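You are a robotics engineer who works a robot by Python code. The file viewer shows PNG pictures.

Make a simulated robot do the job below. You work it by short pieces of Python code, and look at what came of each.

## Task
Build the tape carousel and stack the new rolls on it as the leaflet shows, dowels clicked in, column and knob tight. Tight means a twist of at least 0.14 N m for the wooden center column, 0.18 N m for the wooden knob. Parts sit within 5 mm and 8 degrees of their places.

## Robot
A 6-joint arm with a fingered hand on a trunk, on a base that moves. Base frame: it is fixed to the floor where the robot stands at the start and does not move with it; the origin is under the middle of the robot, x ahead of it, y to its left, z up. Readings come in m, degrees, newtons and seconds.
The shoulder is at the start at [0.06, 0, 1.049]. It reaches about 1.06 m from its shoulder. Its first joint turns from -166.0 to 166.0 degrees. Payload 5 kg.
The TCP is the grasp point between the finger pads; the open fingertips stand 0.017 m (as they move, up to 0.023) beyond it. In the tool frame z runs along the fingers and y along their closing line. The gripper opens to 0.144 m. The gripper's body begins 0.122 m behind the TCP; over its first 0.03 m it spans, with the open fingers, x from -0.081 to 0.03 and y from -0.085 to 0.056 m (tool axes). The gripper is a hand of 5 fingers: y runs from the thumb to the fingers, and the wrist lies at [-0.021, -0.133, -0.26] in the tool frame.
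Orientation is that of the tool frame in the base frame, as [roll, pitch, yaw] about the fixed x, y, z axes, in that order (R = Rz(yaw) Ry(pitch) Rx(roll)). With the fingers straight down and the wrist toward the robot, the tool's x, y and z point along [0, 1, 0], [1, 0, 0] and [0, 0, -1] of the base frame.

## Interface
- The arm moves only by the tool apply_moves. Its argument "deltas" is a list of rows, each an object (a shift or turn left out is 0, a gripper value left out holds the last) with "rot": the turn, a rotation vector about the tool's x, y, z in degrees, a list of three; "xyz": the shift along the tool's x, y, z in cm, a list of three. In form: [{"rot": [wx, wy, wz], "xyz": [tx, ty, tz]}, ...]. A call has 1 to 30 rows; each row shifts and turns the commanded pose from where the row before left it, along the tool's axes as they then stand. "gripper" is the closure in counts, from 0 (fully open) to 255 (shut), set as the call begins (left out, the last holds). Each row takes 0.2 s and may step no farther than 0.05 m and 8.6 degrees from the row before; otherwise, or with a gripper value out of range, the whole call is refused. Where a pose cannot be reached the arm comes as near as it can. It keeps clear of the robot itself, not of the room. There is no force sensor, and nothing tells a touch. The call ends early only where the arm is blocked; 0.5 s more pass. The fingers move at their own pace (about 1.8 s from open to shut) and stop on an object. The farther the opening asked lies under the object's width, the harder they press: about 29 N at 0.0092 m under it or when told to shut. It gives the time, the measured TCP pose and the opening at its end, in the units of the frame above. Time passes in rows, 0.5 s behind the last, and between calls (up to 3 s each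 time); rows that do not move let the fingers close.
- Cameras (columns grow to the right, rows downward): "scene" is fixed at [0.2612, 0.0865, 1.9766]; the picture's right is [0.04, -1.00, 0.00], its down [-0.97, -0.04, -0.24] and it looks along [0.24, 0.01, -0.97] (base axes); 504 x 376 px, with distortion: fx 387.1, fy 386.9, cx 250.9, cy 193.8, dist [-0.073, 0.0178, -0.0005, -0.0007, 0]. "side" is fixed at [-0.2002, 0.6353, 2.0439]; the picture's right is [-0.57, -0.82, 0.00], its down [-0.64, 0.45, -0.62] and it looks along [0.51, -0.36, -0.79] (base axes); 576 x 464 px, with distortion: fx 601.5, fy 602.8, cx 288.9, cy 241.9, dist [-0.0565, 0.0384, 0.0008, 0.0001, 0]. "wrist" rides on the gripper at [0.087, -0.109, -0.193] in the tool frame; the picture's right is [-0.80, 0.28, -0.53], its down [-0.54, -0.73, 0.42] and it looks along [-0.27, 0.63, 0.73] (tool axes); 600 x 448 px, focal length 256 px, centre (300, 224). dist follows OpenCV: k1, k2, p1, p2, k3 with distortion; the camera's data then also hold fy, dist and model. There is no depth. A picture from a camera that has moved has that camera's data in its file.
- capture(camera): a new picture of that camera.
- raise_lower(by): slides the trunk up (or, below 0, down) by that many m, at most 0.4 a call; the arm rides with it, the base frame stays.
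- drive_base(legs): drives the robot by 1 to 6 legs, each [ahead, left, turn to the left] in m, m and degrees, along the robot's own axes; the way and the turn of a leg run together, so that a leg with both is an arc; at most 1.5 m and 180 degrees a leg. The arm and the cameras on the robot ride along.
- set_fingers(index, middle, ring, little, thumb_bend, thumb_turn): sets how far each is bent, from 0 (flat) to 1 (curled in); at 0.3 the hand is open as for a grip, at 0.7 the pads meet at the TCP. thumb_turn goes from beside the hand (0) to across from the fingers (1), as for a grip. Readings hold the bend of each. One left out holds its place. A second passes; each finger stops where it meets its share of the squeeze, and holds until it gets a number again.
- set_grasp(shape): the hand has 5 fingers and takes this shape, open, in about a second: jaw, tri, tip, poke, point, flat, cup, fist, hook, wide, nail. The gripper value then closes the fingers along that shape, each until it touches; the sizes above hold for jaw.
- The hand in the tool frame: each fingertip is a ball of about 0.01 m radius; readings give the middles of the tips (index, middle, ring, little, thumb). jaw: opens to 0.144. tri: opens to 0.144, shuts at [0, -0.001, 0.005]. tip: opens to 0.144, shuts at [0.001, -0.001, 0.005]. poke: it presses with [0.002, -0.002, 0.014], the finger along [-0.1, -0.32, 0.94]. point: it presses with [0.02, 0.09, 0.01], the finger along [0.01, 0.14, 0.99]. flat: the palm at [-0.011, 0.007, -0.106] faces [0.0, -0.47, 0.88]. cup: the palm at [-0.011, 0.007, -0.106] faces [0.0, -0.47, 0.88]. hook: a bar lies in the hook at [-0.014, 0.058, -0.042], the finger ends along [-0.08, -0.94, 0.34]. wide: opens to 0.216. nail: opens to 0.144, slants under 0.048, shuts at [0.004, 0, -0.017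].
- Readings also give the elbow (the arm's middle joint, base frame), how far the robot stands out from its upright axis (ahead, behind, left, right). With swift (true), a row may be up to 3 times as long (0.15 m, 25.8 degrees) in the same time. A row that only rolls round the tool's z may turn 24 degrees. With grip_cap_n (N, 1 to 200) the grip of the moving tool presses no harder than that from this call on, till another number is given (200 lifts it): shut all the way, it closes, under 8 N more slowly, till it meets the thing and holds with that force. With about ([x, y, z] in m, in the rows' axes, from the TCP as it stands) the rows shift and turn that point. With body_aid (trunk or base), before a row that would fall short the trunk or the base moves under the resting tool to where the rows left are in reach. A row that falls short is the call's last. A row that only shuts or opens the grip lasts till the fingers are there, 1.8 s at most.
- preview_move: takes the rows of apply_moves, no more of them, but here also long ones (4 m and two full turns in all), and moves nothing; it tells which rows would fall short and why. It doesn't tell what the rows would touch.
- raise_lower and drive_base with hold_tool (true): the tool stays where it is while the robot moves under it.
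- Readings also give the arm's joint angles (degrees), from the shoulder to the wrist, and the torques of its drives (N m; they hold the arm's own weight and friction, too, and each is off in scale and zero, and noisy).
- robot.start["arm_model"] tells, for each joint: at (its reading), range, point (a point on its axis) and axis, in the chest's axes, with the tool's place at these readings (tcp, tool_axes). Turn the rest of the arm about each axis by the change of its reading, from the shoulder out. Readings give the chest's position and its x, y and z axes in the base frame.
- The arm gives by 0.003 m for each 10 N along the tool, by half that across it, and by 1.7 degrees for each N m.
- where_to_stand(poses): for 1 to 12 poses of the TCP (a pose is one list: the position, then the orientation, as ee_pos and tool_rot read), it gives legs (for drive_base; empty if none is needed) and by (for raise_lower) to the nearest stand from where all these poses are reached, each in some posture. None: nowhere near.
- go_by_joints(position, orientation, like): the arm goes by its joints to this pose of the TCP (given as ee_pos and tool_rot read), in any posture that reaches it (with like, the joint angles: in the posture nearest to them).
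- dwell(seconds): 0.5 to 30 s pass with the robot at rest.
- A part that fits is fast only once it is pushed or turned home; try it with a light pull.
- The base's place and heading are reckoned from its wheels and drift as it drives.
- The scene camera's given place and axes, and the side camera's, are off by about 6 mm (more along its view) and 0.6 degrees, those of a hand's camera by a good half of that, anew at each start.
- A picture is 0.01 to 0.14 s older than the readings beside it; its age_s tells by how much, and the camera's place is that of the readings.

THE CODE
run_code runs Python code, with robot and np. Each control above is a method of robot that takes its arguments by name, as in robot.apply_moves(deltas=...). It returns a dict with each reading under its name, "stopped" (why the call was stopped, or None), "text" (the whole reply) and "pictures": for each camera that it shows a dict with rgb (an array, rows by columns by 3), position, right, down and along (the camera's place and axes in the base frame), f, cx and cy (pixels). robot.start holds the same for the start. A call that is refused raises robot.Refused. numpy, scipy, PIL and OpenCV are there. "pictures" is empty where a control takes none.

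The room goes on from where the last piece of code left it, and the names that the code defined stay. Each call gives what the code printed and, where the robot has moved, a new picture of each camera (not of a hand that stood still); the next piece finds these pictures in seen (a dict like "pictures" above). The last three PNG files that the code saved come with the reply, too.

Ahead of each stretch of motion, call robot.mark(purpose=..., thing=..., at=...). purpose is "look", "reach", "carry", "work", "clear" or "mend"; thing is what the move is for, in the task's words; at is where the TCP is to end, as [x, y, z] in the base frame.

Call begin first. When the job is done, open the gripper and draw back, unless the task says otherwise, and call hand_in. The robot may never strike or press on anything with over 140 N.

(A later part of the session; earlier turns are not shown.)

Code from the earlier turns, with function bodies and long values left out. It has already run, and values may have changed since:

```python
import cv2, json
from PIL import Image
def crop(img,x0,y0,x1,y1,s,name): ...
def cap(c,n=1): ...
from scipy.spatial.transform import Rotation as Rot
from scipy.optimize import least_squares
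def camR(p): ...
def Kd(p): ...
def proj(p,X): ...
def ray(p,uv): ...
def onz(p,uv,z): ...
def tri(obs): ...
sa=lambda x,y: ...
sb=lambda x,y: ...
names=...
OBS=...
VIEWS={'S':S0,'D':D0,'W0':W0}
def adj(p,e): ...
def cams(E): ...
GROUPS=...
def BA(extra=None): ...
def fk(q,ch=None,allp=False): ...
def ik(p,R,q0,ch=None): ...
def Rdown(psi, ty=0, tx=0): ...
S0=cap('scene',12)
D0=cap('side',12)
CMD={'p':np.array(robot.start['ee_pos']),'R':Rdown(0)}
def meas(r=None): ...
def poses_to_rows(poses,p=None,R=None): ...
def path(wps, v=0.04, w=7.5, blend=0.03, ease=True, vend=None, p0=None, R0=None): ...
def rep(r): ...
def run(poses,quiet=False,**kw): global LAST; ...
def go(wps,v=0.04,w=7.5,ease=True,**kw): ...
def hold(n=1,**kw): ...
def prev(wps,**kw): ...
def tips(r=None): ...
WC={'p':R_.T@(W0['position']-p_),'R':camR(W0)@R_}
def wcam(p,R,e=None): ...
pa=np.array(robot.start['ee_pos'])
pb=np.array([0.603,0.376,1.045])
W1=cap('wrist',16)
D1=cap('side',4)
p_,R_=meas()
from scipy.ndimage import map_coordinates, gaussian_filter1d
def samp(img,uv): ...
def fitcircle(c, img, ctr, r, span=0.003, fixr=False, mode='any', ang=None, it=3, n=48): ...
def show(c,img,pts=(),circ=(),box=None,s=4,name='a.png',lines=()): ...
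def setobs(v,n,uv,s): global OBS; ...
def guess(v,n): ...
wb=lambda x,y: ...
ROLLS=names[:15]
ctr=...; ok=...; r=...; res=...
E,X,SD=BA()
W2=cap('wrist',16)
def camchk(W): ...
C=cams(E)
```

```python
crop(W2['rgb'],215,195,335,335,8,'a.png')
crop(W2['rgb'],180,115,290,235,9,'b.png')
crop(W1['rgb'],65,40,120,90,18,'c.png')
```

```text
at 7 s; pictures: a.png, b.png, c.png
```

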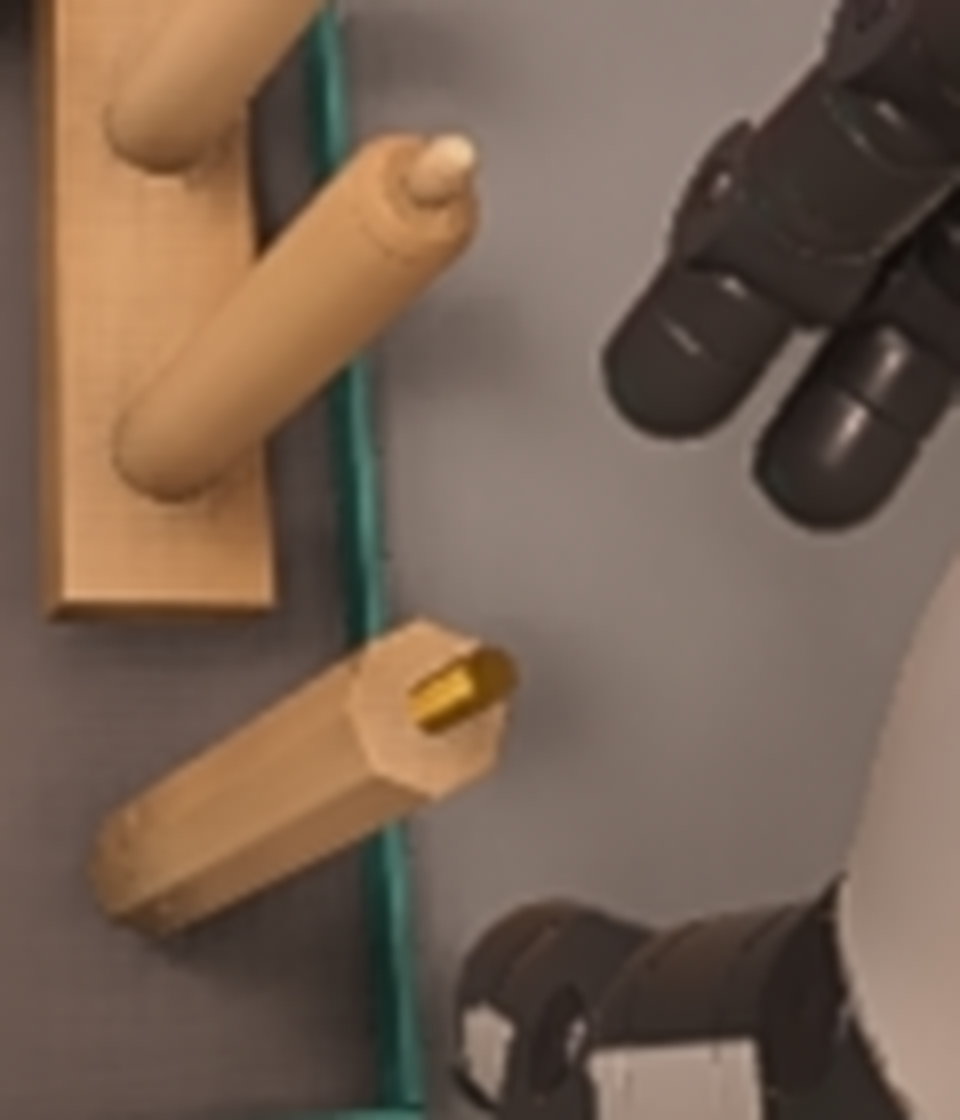

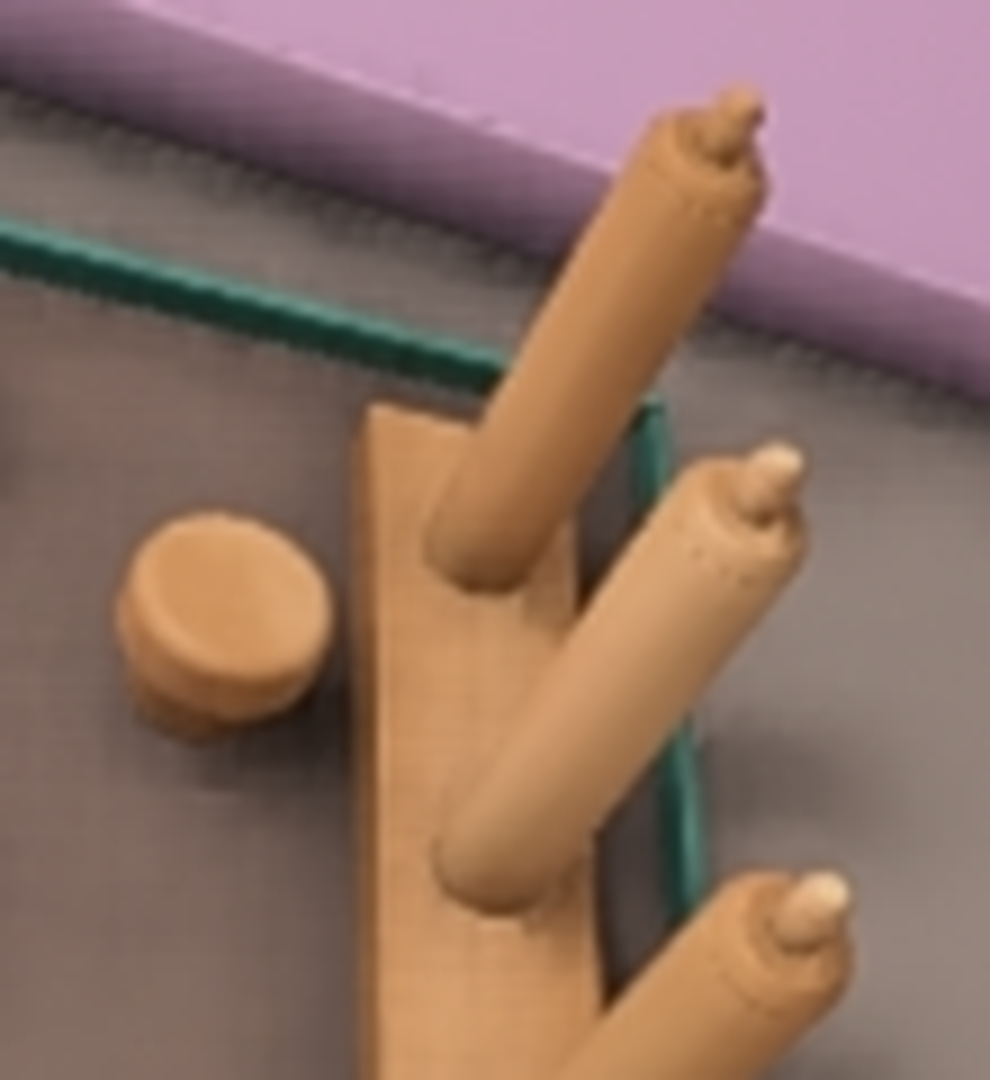

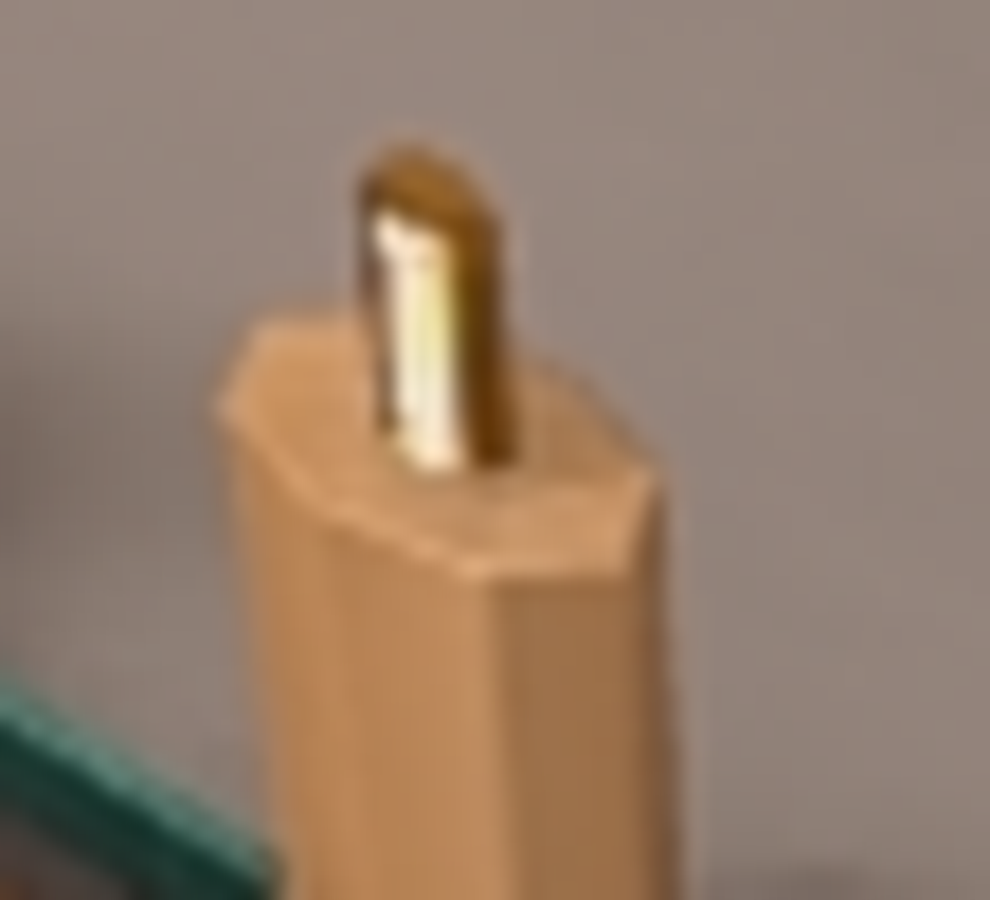

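```python
wa=lambda x,y:np.array([215+x/8,195+y/8]); wb=lambda x,y:np.array([180+x/9,115+y/9]); wc=lambda x,y:np.array([x/3,100+y/3])
setobs('W2','colT',wa(429,709),.3); setobs('W2','col',wa(494,672),.3); setobs('W2','h2',wa(62,602),.4); setobs('W2','h1',wb(372,407),.4)
setobs('W2','d1',wb(742,105),.5); setobs('W2','d2',wb(782,463),.5); setobs('W2','d3',wb(828,893),.5); setobs('W2','knob',wb(228,594),.5)
for n,a in {'s3':(251,195),'s0':(417,227),'s1':(498,157),'s2':(480,335)}.items(): setobs('W2',n,wc(*a),.3)
setobs('W2','t3',wc(134,14),.7); setobs('W2','t1',wc(798,706),.7)
setobs('W1','colT',(65+440.5/18,40+443.5/18),.3); setobs('W1','col',(65+428/18,40+190/18),.3)
setobs('D','colT',(135+628/14,240+205/14),.3); setobs('D','col',(135+612/14,240+138/14),.4); setobs('D','d3',(135+237/14,240+405/14),.4)
TIPOBS=[(np.array([0.011,0.0391,0.0057]),wa(678,365)),(np.array([-0.0124,0.0402,0.0052]),wa(826,460))]
WC['p']=np.array([0.0868,-0.1088,-0.1928])
def BA(verbose=True,tipsig=1.0):
    pts=sorted({o[1] for o in OBS}); X0=np.array([X[n] if n in X else tri([(VIEWS[o[0]],o[2]) for o in OBS if o[1]==n])[0] for n in pts])
    ix={n:i for i,n in enumerate(pts)}; WV=[v for v in VIEWS if v[0]=='W']; nw=len(WV)
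    sig=np.array([[.004,.004,.009]+[np.radians(.4)]*3]*2+[[.0022,.0022,.005]+[np.radians(.25)]*3]+[[.0005]*3+[np.radians(.06)]*3]*nw); ne=sig.size
    byv={v:[o for o in OBS if o[0]==v] for v in VIEWS}
    byv={v:([ix[o[1]] for o in os_],np.array([o[2] for o in os_]),np.array([o[3] for o in os_])[:,None]) for v,os_ in byv.items() if os_}
    def mk(E): return {k:adj(v,E[0] if k=='S' else E[1] if k=='D' else E[2]+E[3+WV.index(k)]) for k,v in VIEWS.items()}
    def f(x):
        E=x[:ne].reshape(-1,6); Xs=x[ne:].reshape(-1,3); C=mk(E); r=[(E/sig).ravel()]
        for v,(i,u,s) in byv.items(): r.append(((proj(C[v],Xs[i])-u)/s).ravel())
        for g in GROUPS:
            z=Xs[[ix[n] for n in g if n in ix],2]; r.append((z-z.mean())/0.0003)
        r.append((Xs[ix['col']]-Xs[ix['colT']])[:2]/0.0003)
        c=wcam(np.zeros(3),np.eye(3),E[2])
        for P,u in TIPOBS: r.append((proj(c,P)-u)/tipsig)
        return np.concatenate(r)
    s=least_squares(f,np.r_[np.zeros(ne),X0.ravel()],x_scale=0.01,loss='soft_l1')
    E=s.x[:ne].reshape(-1,6); Xs=s.x[ne:].reshape(-1,3); sdv=np.sqrt(np.diag(np.linalg.inv(s.jac.T@s.jac)))
    if verbose:
        print('cost',s.cost,len(s.fun)); print(np.c_[E[:,:3]*1000,np.degrees(E[:,3:])]); t=sdv[:18].reshape(3,6); print(np.c_[t[:,:3]*1000,np.degrees(t[:,3:])]); print('tips res',s.fun[-2*len(TIPOBS):])
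    return E,{n:Xs[i] for n,i in ix.items()},{n:sdv[ne+3*i:ne+3+3*i] for n,i in ix.items()},mk(E)
E,X,SD,C=BA(tipsig=50)
for n in ['A','B','C','col','colT']: print(n,X[n],SD[n]*1000)
c=wcam(np.zeros(3),np.eye(3),E[2]); print([proj(c,P)-u for P,u in TIPOBS])
E,X,SD,C=BA()
for n in ['A','B','C','col','colT','white','orange','d3','d2','d1','knob','s0','h1','h2','t1','p1']: print(n,X[n],SD[n]*1000)
V=np.array([onz(C['W2'],wa(*a),X['colT'][2]) for a in [(421,619),(358,650),(348,714),(373,777),(432,800),(493,768)]])-X['colT']
print(np.linalg.norm(V,axis=1)*1000,np.degrees(np.arctan2(V[:,1],V[:,0])))
```

```text
cost 32.996126679655674 328
[[-1.6245  0.4907 -7.2977 -0.1549 -0.164   0.2978]
 [ 1.4425 -0.2193  8.6482 -0.1211 -0.2831 -0.0895]
 [-1.9239 -0.7418 -4.0009 -0.0824 -0.3822  0.2315]
 [ 0.0701  0.0052 -0.0142 -0.0028  0.0053  0.0009]
 [ 0.0778 -0.2862 -0.2337  0.01   -0.023   0.0265]
 [-0.2467  0.2272  0.2114 -0.0117  0.0042 -0.0158]]
[[2.9342 3.139  4.0491 0.1695 0.1413 0.1502]
 [2.9983 2.8484 4.4538 0.1074 0.1341 0.142 ]
 [2.0263 1.7659 3.0573 0.1191 0.1362 0.1286]]
tips res [ 0.0136  0.0136  0.0109 -0.012 ]
A [0.4946 0.2117 0.8801] [1.6467 1.2529 4.1299]
B [0.5255 0.1124 0.8801] [1.7863 1.3365 4.126 ]
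C [0.424  0.1354 0.8801] [1.4157 1.1395 4.1284]
col [0.5965 0.3775 0.9973] [1.9749 1.6743 3.9967]
colT [0.5965 0.3775 0.9776] [1.976  1.6702 4.0299]
[array([0.6812, 0.6789]), array([ 0.5425, -0.6009])]
cost 33.43091762851218 328
[[-1.4336  0.4096 -8.1639 -0.1441 -0.1616  0.3133]
 [ 1.3921 -0.5074  7.8068 -0.1144 -0.2793 -0.0733]
 [-1.436  -0.7637 -4.3088 -0.0832 -0.3699  0.2444]
 [ 0.0788  0.0149 -0.0168 -0.0046  0.0066  0.0015]
 [ 0.0633 -0.3464 -0.2234  0.0136 -0.0246  0.0288]
 [-0.278   0.2461  0.1975 -0.0131  0.0016 -0.0173]]
[[2.8294 3.1193 2.0837 0.1637 0.1383 0.1115]
 [2.9628 2.602  3.3498 0.1017 0.126  0.1103]
 [0.8473 0.9668 2.2467 0.1118 0.1256 0.1003]]
tips res [ 0.1571  0.6781  0.0106 -0.6186]
A [0.4948 0.2115 0.8804] [1.5714 0.8781 3.1388]
B [0.5257 0.1122 0.8804] [1.738  0.8068 3.1332]
C [0.4242 0.1352 0.8804] [1.3863 0.7372 3.141 ]
col [0.5968 0.3774 0.9977] [1.8016 1.4057 2.817 ]
colT [0.5968 0.3774 0.978 ] [1.801  1.4008 2.8765]
white [ 0.5047 -0.2051  0.8934] [1.9269 1.2688 3.0222]
orange [ 0.6921 -0.011   0.8784] [2.3878 1.0484 3.095 ]
d3 [0.5782 0.4502 1.0033] [1.7499 1.6886 2.7693]
d2 [0.5611 0.5178 1.0032] [1.7105 2.0024 2.7709]
d1 [0.5436 0.5843 1.0032] [1.7311 2.2783 2.774 ]
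knob [0.5036 0.5395 0.8966] [1.6202 2.0762 3.4406]
s0 [0.4213 0.5137 0.8856] [1.3147 1.6785 3.0993]
h1 [0.5176 0.6094 0.8776] [1.7415 2.5814 3.6231]
h2 [0.5671 0.4159 0.877 ] [1.8641 1.7045 3.4756]
t1 [0.6507 0.341  0.8717] [2.2989 1.5109 3.4213]
p1 [0.7253 0.0383 0.8731] [2.743  1.2879 3.2942]
[12.9024 12.9718 12.1818 13.03   12.6511 12.6666] [ 103.185   154.2339 -162.932  -120.5162  -78.4777  -28.0219]
at 7 s; pictures: none, as the robot has not moved
```

```python
c=wcam(np.zeros(3),np.eye(3),E[2])
def onx(c,uv,x):
    v=ray(c,uv); return c['position']+v*(x-c['position'][0])/v[0]
crop(W2['rgb'],260,140,460,370,5,'a.png')
im=np.array(Image.open('a.png'))
for y in range(-80,101,20):
    P=proj(c,np.array([[0.012,y/1000,z/1000] for z in (-120,20)])); P=(P-[260,140])*5
    cv2.line(im,tuple(P[0].astype(int)),tuple(P[1].astype(int)),(0,255,0),1); cv2.putText(im,'y%d'%y,tuple(P[1].astype(int)),0,.5,(0,0,255),1)
for z in range(-120,21,20):
    P=proj(c,np.array([[0.012,y/1000,z/1000] for y in (-80,100)])); P=(P-[260,140])*5
    cv2.line(im,tuple(P[0].astype(int)),tuple(P[1].astype(int)),(255,255,0),1); cv2.putText(im,'z%d'%z,tuple(P[1].astype(int)),0,.5,(0,0,255),1)
Image.fromarray(im).save('a.png')
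D2=cap('side',6); crop(D2['rgb'],120,130,260,270,7,'b.png')
crop(D1['rgb'],295,90,415,210,8,'c.png')
```

```text
at 7 s; pictures: a.png, b.png, c.png
```

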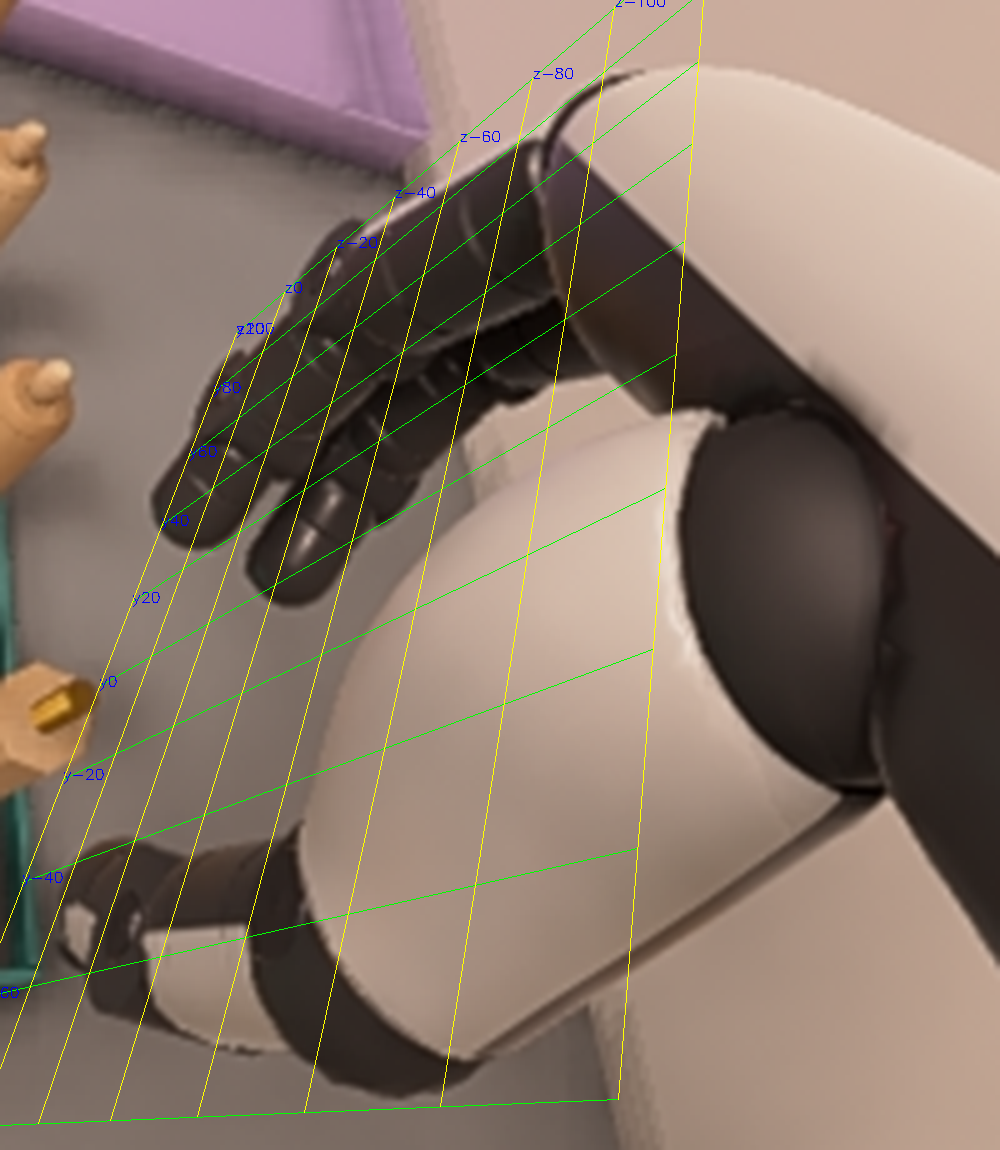

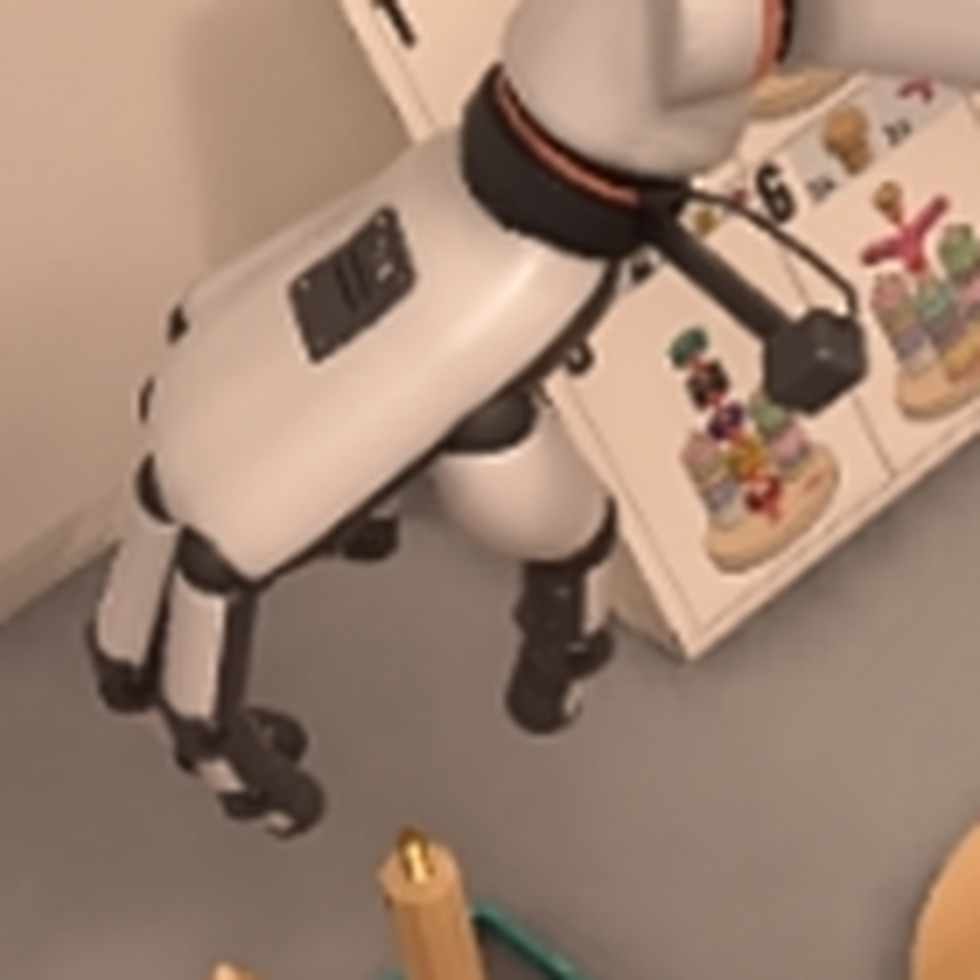

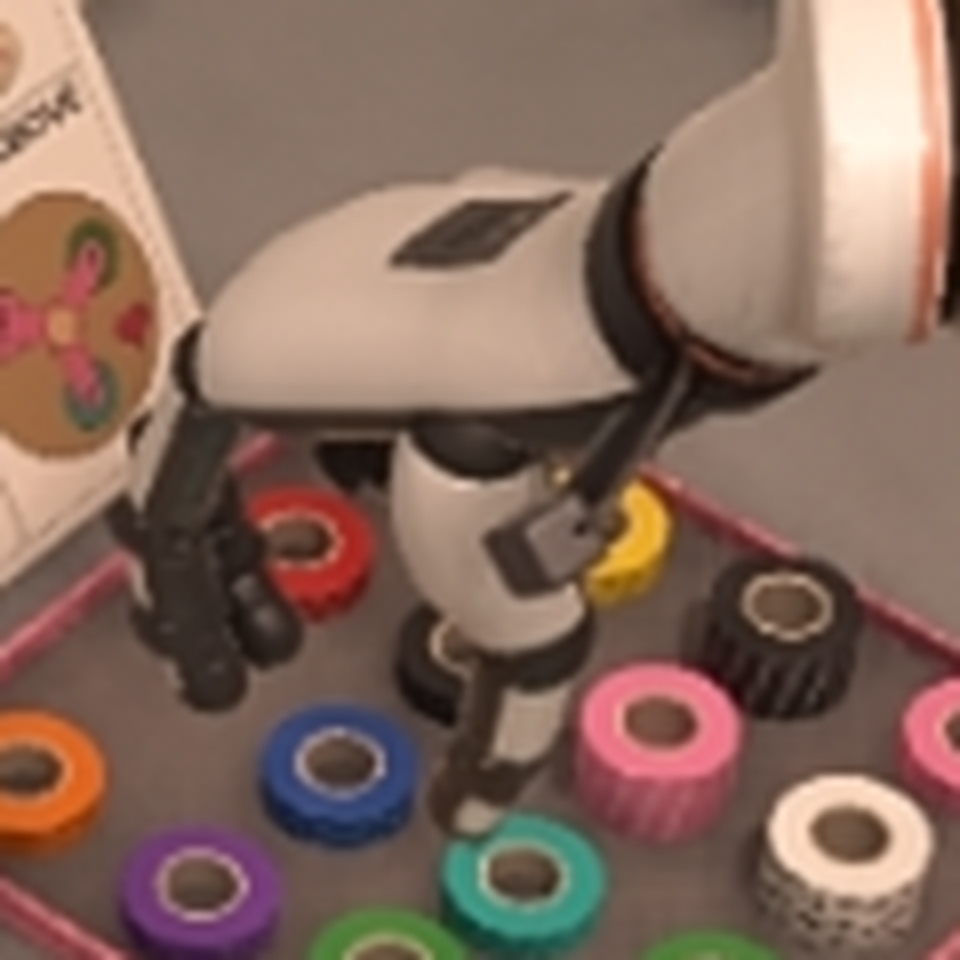

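```python
def ydir(psi): return np.array([np.cos(np.radians(psi)),np.sin(np.radians(psi)),0])
def at(P,z): return np.array([P[0],P[1],z])
g=X['colT']-0.0012*ydir(38)
robot.mark(purpose='reach',thing='wooden center column',at=at(g,0.95).tolist())
go([(at(g,1.015),Rdown(38)),(at(g,0.95),Rdown(38),0.02)],gripper=175); tips()
W3=cap('wrist',16); VIEWS['W3']=W3; camchk(W3); c3=adj(W3,E[2])
_=show(c3,W3['rgb'],pts=[X['col'],X['colT'],X['d3']],circ=[(X['colT'],.0125),(at(X['colT'],.8634),.0125)],box=(190,170,390,390),s=5,name='a.png')
```

```text
t 9.5 pos [0.5957 0.3768 0.9515] err mm [-0.1  0.1  1.5] deg [-0.04  0.22 -0.1 ] gap 0.0463 stop None
tips
[[ 12.7  33.2   4.2]
 [-12.4  33.3   4.7]
 [-35.6  -9.8 -78. ]
 [-52.  -11.4 -87.3]
 [  0.4 -34.6   4.4]]
bend
[0.57, 0.58, 0.95, 0.96, 0.57, 1.0]
q
[-31.9, 17.6, 0.0, 101.0, 1.5, 29.0, -20.3]
tq
[-0.49, -26.27, 0.43, -16.16, 0.24, -2.09, 0.0]
chest
[0.0014, 0.0015, 1.0481]
cam in cmd frame [  84.6817 -107.7356 -193.3   ] rot [-0.2338  0.209   0.0909]
a.png origin 190 170 scale 5
at 10 s; pictures: scene, wrist, side, a.png
```

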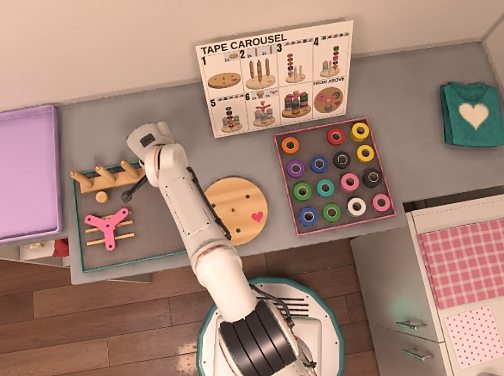

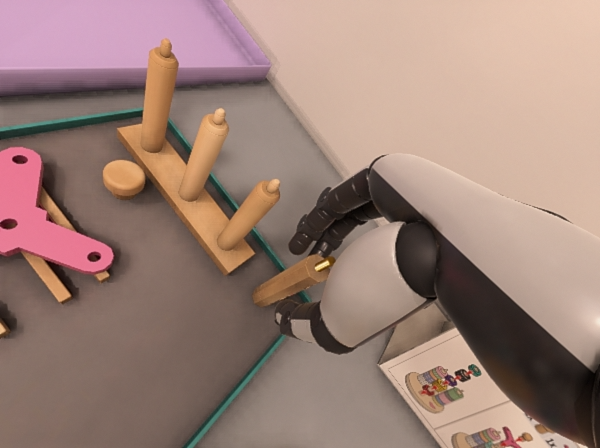

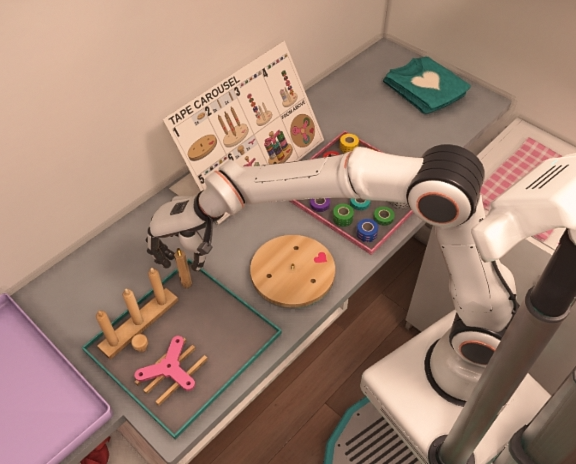

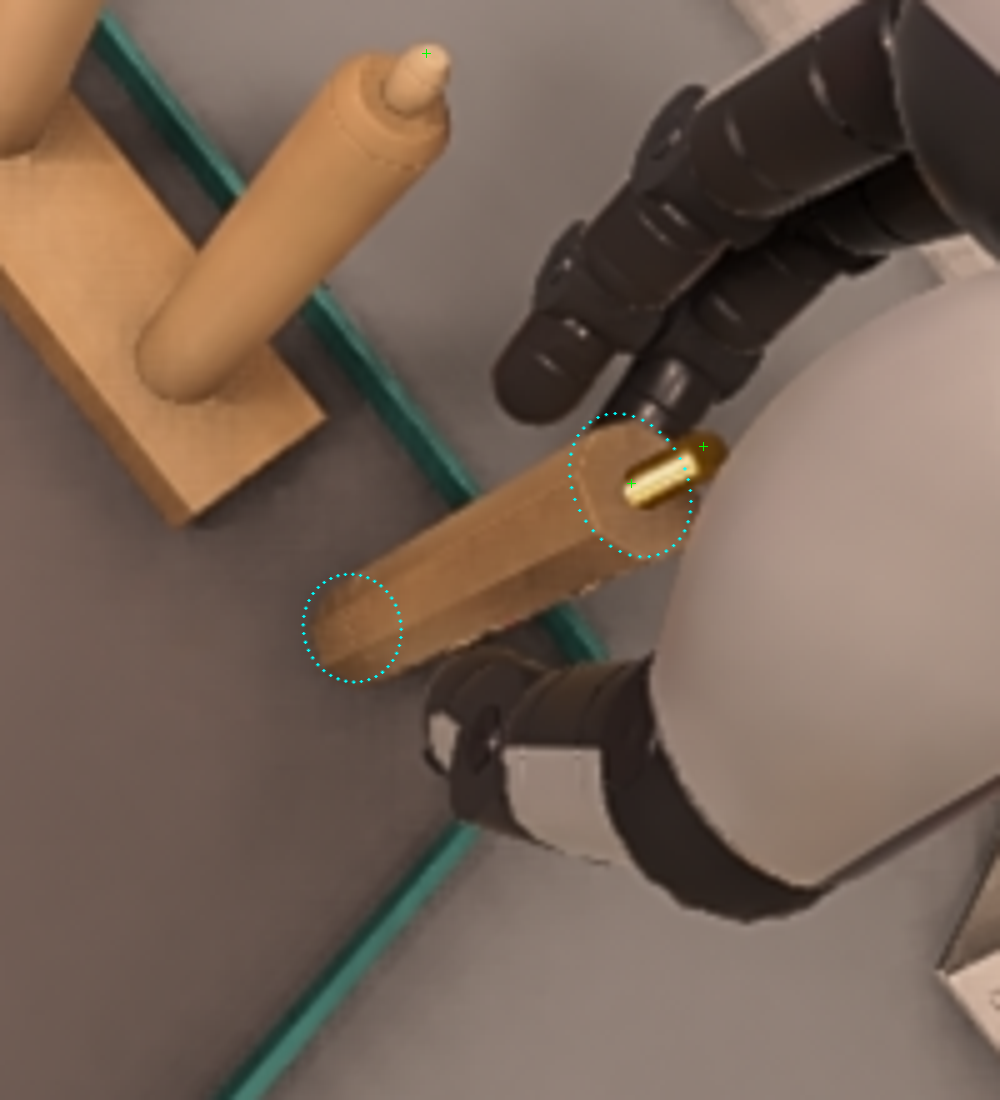

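```python
wa=lambda x,y:np.array([190+x/5,170+y/5])
setobs('W3','col',wa(706,454),.4); setobs('W3','colT',wa(637,490),.4); setobs('W3','h2',wa(190,517),.4); setobs('W3','d3',wa(433,62),.5)
for n in ('s0','s1','s2'):
    ctr,r,res,ok=fitcircle(c3,W3['rgb'],X[n],0.0045,mode='up'); print(n,ctr-X[n],r,res); setobs('W3',n,proj(c3,ctr),.25)
for n in ('s0','s1','s2','s3'):
  for v in ('W2','S','D'):
    ctr,r,res,ok=fitcircle(C[v],VIEWS[v]['rgb'],X[n],0.0045,mode='up'); print(v,n,ctr-X[n],r,res); setobs(v,n,proj(C[v],ctr),.25)
TIPOBS.append((np.array([0.0127,0.0332,0.0042]),wa(538,378)))
E,X,SD,C=BA()
for n in ['A','B','C','col','colT','white','orange','d3','d2','d1','knob','s0','h1','h2','t1','p1']: print(n,X[n],SD[n]*1000)
crop(W3['rgb'],90,25,300,290,4.5,'a.png')
```

```text
s0 [ 0.0005 -0.0019  0.    ] 0.004447764193806802 0.06372509016324594
s1 [ 0.0005 -0.0021  0.    ] 0.004491140616662034 0.06410207373348234
s2 [ 0.0003 -0.0018  0.    ] 0.004468980541989663 0.055886507202689784
W2 s0 [ 0.0003 -0.0002  0.    ] 0.004272401677767278 0.06265649510841685
S s0 [-0.      0.0004  0.    ] 0.003946011133007303 0.25940708218797615
D s0 [-0.0005  0.0003  0.    ] 0.004172364434037682 0.11352264299389989
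W2 s1 [ 0.0004 -0.0003  0.    ] 0.004257145257981471 0.0994541884779248
S s1 [-0.0002  0.0001  0.    ] 0.003794455841899554 0.2554144815398291
D s1 [-0.0003  0.0004  0.    ] 0.0043134721576812704 0.06729061312378981
W2 s2 [ 0.0003 -0.0002  0.    ] 0.004256767810799948 0.06231394935594242
S s2 [-0.0001  0.0003  0.    ] 0.003943538371330903 0.165484912300766
D s2 [-0.0002  0.0003  0.    ] 0.003984382698691175 0.2324590590949032
W2 s3 [ 0.0003 -0.0005  0.    ] 0.004250568977910908 0.11710281807584448
S s3 [-0.0005 -0.0007  0.    ] 0.004284612368443966 0.16458234737301483
D s3 [-0.0003  0.0001  0.    ] 0.0042363796317533425 0.16963152320682243
cost 34.2750704329562 350
[[-2.315   0.3727 -7.1468 -0.1681 -0.1179  0.345 ]
 [ 1.5038 -1.1858  9.6414 -0.1156 -0.259  -0.051 ]
 [-1.3579 -1.6279 -5.5388 -0.1418 -0.3931  0.2476]
 [ 0.0191 -0.0097 -0.0573  0.0025 -0.0002  0.0023]
 [ 0.1954 -0.1455 -0.0645  0.0008 -0.004   0.0146]
 [-0.3373  0.4468  0.2222 -0.0355 -0.0086 -0.0301]
 [-0.0488 -0.2823 -0.1286  0.021  -0.0038  0.0224]]
[[2.8449 3.113  1.787  0.1632 0.1362 0.0849]
 [2.8929 2.5947 2.4887 0.1021 0.1188 0.0879]
 [0.7439 0.8409 1.932  0.102  0.1142 0.0803]]
tips res [ 0.1971  1.1701 -0.0324 -0.195   0.115  -0.7219]
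A [0.4939 0.2113 0.8826] [1.3232 0.7182 2.2962]
B [0.5247 0.1122 0.8825] [1.418  0.7245 2.2961]
C [0.4235 0.1352 0.8826] [1.2191 0.6884 2.3013]
col [0.5959 0.3768 0.9991] [1.3725 0.8288 1.9988]
colT [0.5958 0.3767 0.9797] [1.3727 0.8324 2.0447]
white [ 0.5036 -0.2044  0.8955] [1.5399 1.0184 2.2989]
orange [ 0.6906 -0.0108  0.8805] [1.8238 0.9152 2.3116]
d3 [0.5774 0.4491 1.005 ] [1.4997 1.0133 2.1366]
d2 [0.5602 0.5165 1.005 ] [1.4522 1.3794 2.1501]
d1 [0.5428 0.5827 1.0049] [1.4885 1.5689 2.1538]
knob [0.5028 0.5382 0.8984] [1.4356 1.4755 2.7678]
s0 [0.421  0.5128 0.8865] [1.1664 1.0093 2.2978]
h1 [0.5169 0.6078 0.8794] [1.5124 1.8842 2.9093]
h2 [0.5656 0.4151 0.8786] [1.4683 1.0546 2.6643]
t1 [0.6496 0.3402 0.8736] [1.9061 1.1202 2.6654]
p1 [0.7237 0.0384 0.8752] [2.222  1.165  2.5594]
at 10 s; pictures: a.png
```

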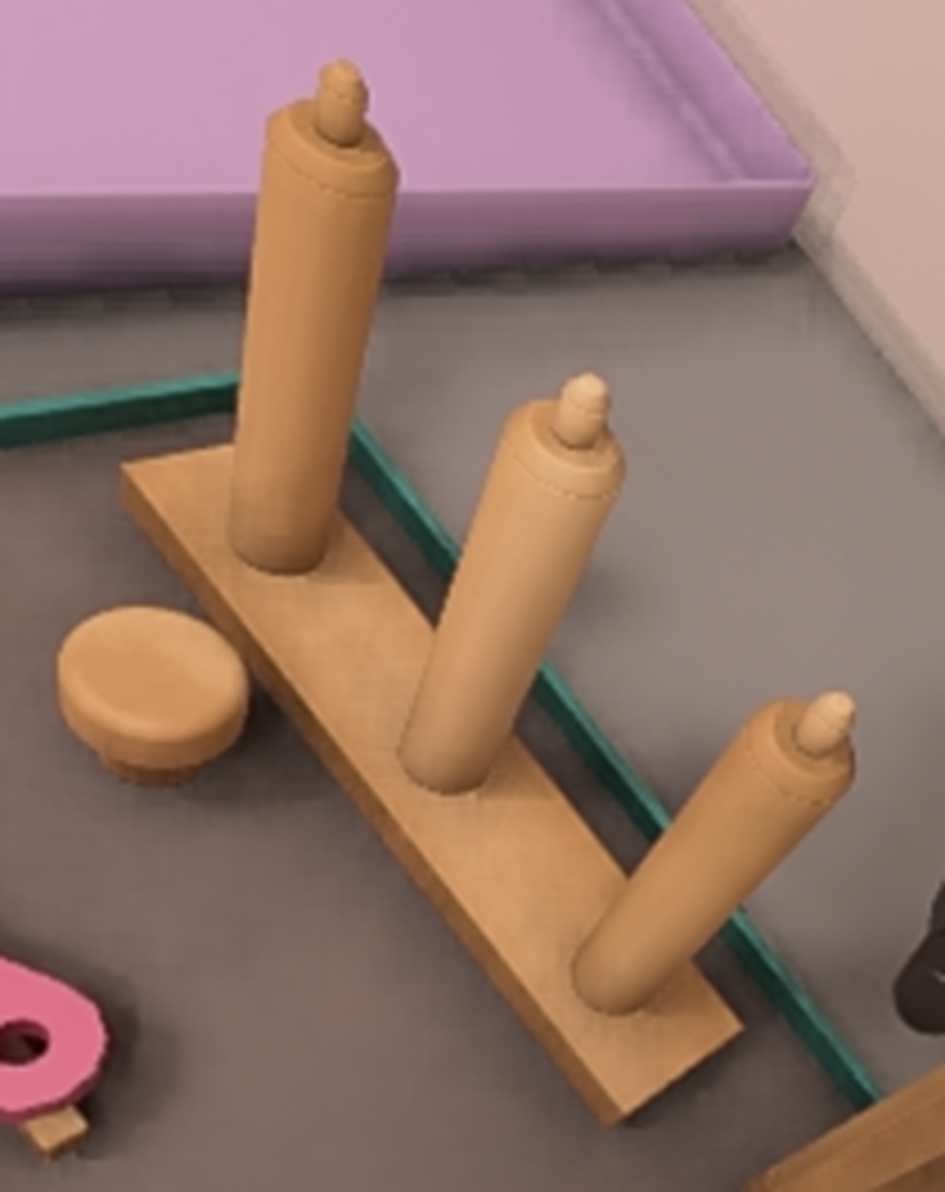

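```python
hold(1,gripper=255); tips()
W4=cap('wrist',12); camchk(W4); c4=adj(W4,E[2])
_=show(c4,W4['rgb'],pts=[X['col'],X['colT'],X['d3']],circ=[(X['colT'],.0125),(at(X['colT'],.865),.0125)],box=(220,200,370,360),s=6,name='a.png')
```

```text
t 11.4 pos [0.5956 0.377  0.9516] err mm [-0.2  0.3  1.6] deg [ 0.03  0.28 -0.1 ] gap 0.0158 stop None
tips
[[ 11.7  16.7   6. ]
 [-13.1  15.4   4.5]
 [-35.2 -10.3 -82.3]
 [-50.8 -11.  -91. ]
 [  0.5 -18.1   4.2]]
bend
[0.66, 0.67, 0.96, 0.98, 0.65, 1.0]
q
[-31.9, 17.5, 0.0, 101.0, 1.5, 28.9, -20.2]
tq
[0.27, -25.23, 0.12, -16.58, 0.22, -2.16, -0.13]
chest
[0.0014, 0.0015, 1.0481]
cam in cmd frame [  84.8221 -107.7528 -193.4   ] rot [-0.2077  0.1918  0.0746]
a.png origin 220 200 scale 6
at 11 s; pictures: scene, wrist, side, a.png
```

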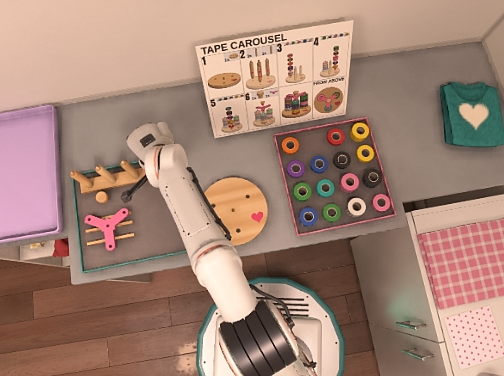

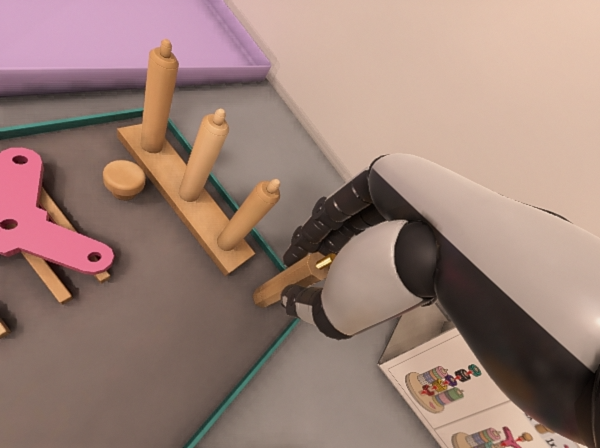

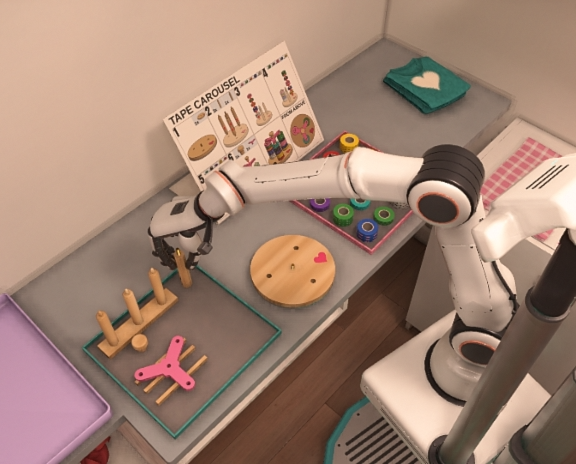

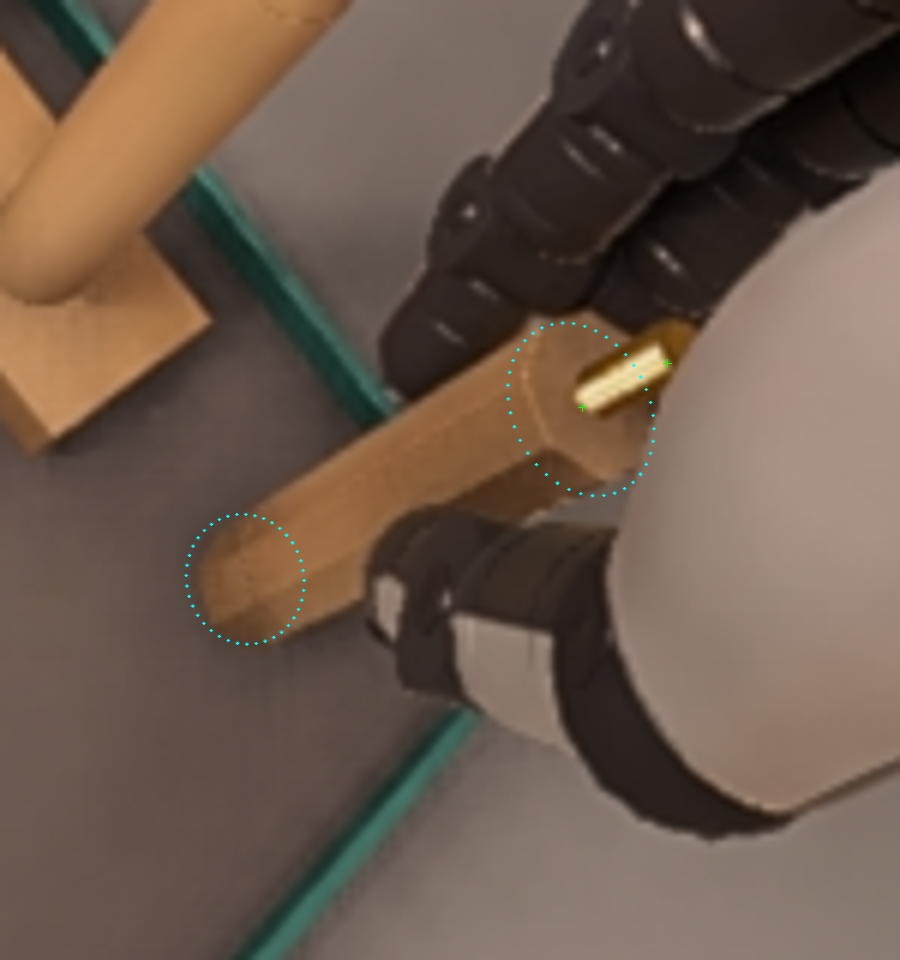

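```python
O=(X['A']+X['B']+X['C'])/3; print(O,[np.linalg.norm(X[k]-O) for k in 'ABC'])
robot.mark(purpose='carry',thing='wooden center column',at=at(O,0.975).tolist())
go([(at(CMD['p'],0.99),None,0.025),(at(O,1.003)*.5+at(CMD['p'],1.015)*.5,Rdown(79)),(at(O,0.997),Rdown(120))]); tips()
W5=cap('wrist',16); VIEWS['W5']=W5; camchk(W5); c5=adj(W5,E[2]); S5=cap('scene',6); D5=cap('side',8)
_=show(c5,W5['rgb'],pts=[X['A'],X['B'],X['C'],O],circ=[(at(O,.997-.0855),.0125)],box=(170,200,370,400),s=5,name='a.png')
_=show(adj(D5,E[1]),D5['rgb'],pts=[X['A'],X['B'],X['C'],O],circ=[(at(O,.997-.0855),.0125)],box=(240,190,345,310),s=9,name='b.png')
```

```text
[0.4807 0.1529 0.8826] [np.float64(0.05986242629201267), np.float64(0.05991457814667938), np.float64(0.059888834537262015)]
t 15.1 pos [0.48   0.152  0.9982] err mm [-0.7 -0.9  1.2] deg [ 0.04  0.14 -0.1 ] gap 0.0138 stop None
tips
[[  11.7   16.7    6. ]
 [ -13.6   14.8    3.8]
 [ -35.1   -6.1  -92.7]
 [ -52.    -8.4 -100.1]
 [   0.   -17.5    2.5]]
bend
[0.66, 0.68, 1.0, 1.0, 0.66, 1.0]
q
[-5.3, 12.6, 0.0, 100.6, 1.2, 102.9, -155.2]
tq
[-0.9, -21.21, 0.08, -14.27, 1.94, 1.75, -0.05]
chest
[0.0015, 0.0008, 1.0481]
cam in cmd frame [  85.901  -110.2022 -193.1   ] rot [0.0892 0.1965 0.0024]
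a.png origin 170 200 scale 5
b.png origin 240 190 scale 9
at 15 s; pictures: scene, wrist, side, a.png, b.png
```

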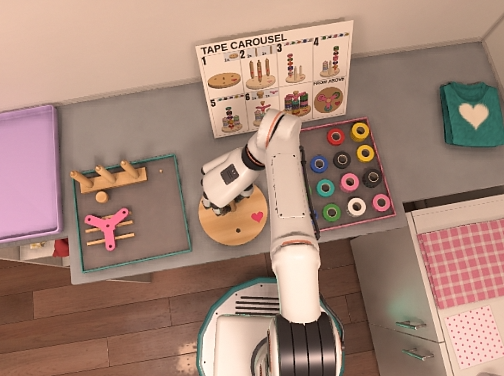

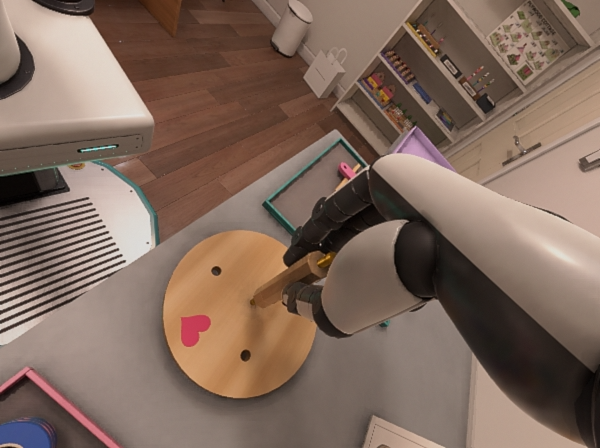

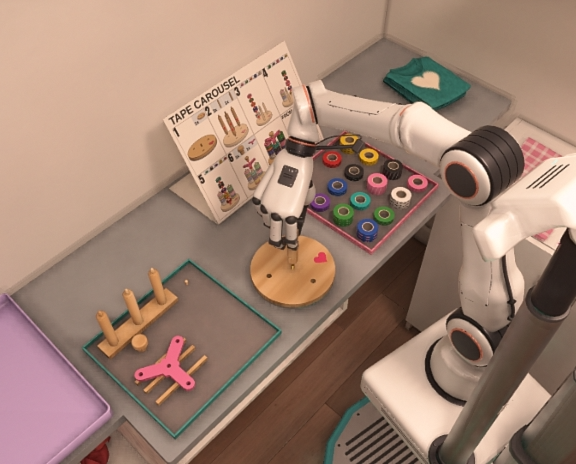

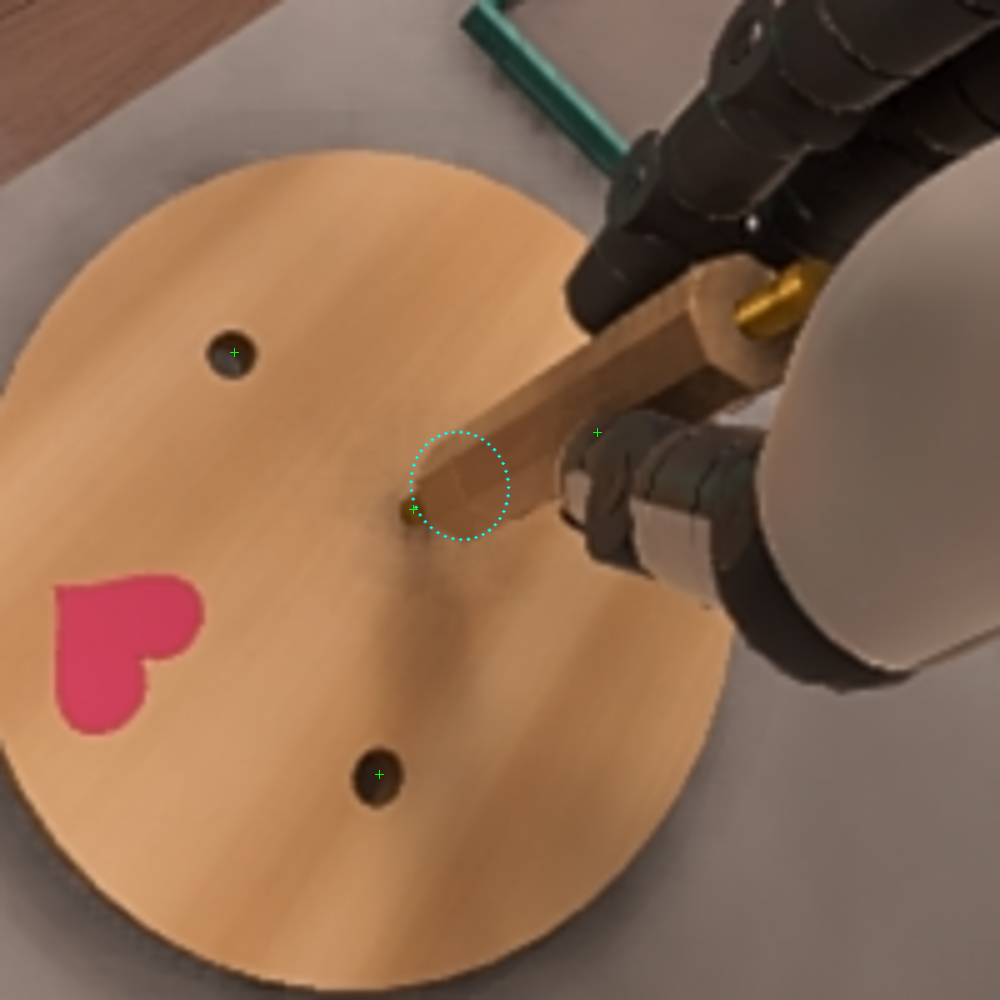

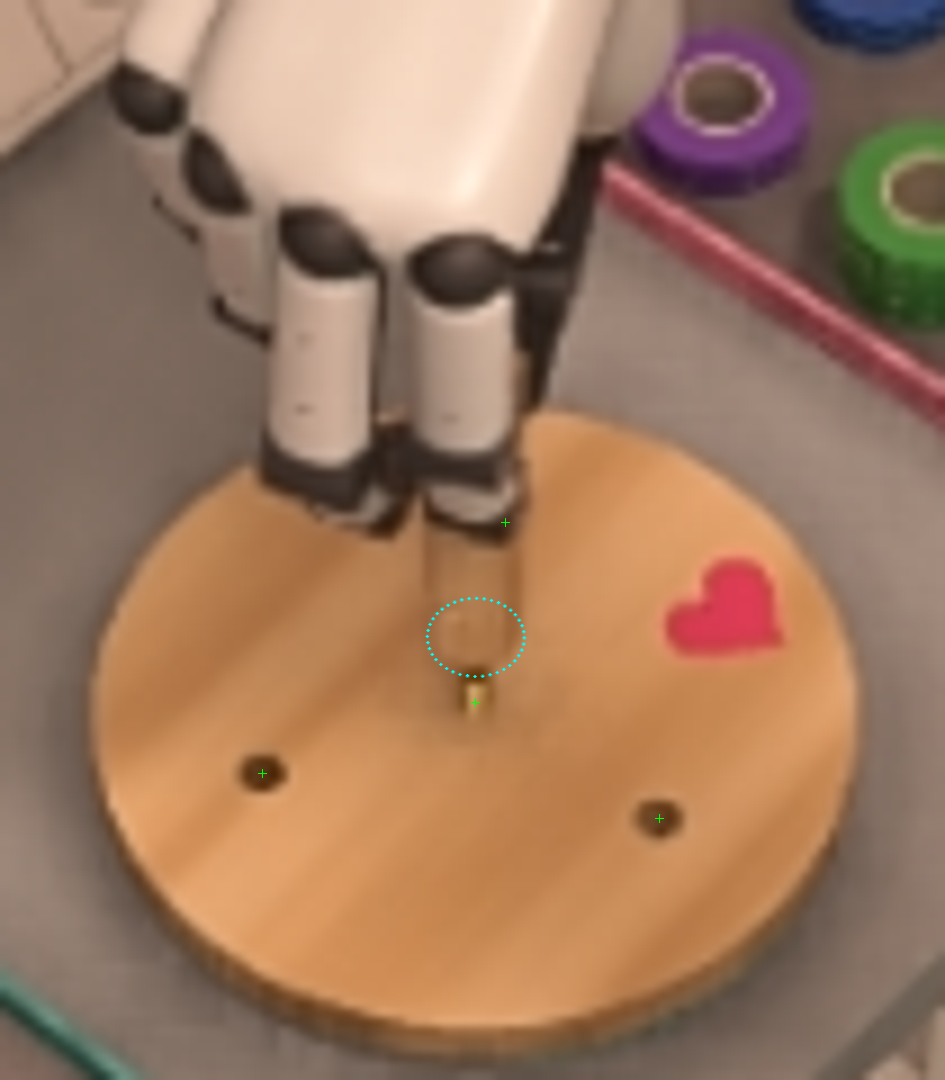

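```python
for n in 'BC':
    ctr,r,res,ok=fitcircle(c5,W5['rgb'],X[n],0.006,mode='up'); print(n,ctr-X[n],r,res); setobs('W5',n,proj(c5,ctr),.2)
E,X,SD,C=BA(); O=(X['A']+X['B']+X['C'])/3; print(O,SD['A'])
def enh(img,box,s,name,lo=None,hi=None):
    x0,y0,x1,y1=box; a=img[y0:y1,x0:x1].astype(float); lo=np.percentile(a,2,axis=(0,1)); hi=np.percentile(a,99,axis=(0,1))
    a=np.clip((a-lo)/(hi-lo),0,1)*255; Image.fromarray(a.astype(np.uint8)).resize((int((x1-x0)*s),int((y1-y0)*s)),Image.BICUBIC).save(name)
enh(W5['rgb'],(240,240,340,320),11,'a.png'); enh(D5['rgb'],(275,235,310,280),20,'b.png')
```

```text
B [ 0.0003 -0.0005  0.    ] 0.005997243018738986 0.06485428162412597
C [ 0.0003 -0.0008  0.    ] 0.005999192788489872 0.10262092669556348
cost 34.46351763746328 360
[[-2.0944  0.3478 -7.0589 -0.1569 -0.1237  0.3402]
 [ 1.5669 -1.0894  9.5131 -0.1138 -0.2679 -0.054 ]
 [-1.3607 -1.476  -5.0502 -0.1282 -0.3852  0.2495]
 [ 0.0295 -0.0064 -0.0492  0.0013  0.0004  0.0015]
 [ 0.1842 -0.1367 -0.067   0.0036 -0.0067  0.0117]
 [-0.3163  0.6102  0.1838 -0.0415 -0.0099 -0.0337]
 [-0.0849 -0.3088 -0.1081  0.022  -0.0049  0.0227]
 [ 0.0401 -0.027   0.0063  0.0006  0.0056  0.0058]]
[[2.7728 3.0999 1.7863 0.1591 0.1343 0.0795]
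 [2.9009 2.5575 2.5021 0.1014 0.1152 0.0862]
 [0.7296 0.703  1.1451 0.0939 0.113  0.0789]]
tips res [ 0.1612  1.1179 -0.0345 -0.2259  0.075  -0.7703]
[0.4811 0.1528 0.8819] [0.0006 0.0006 0.0014]
at 15 s; pictures: a.png, b.png
```

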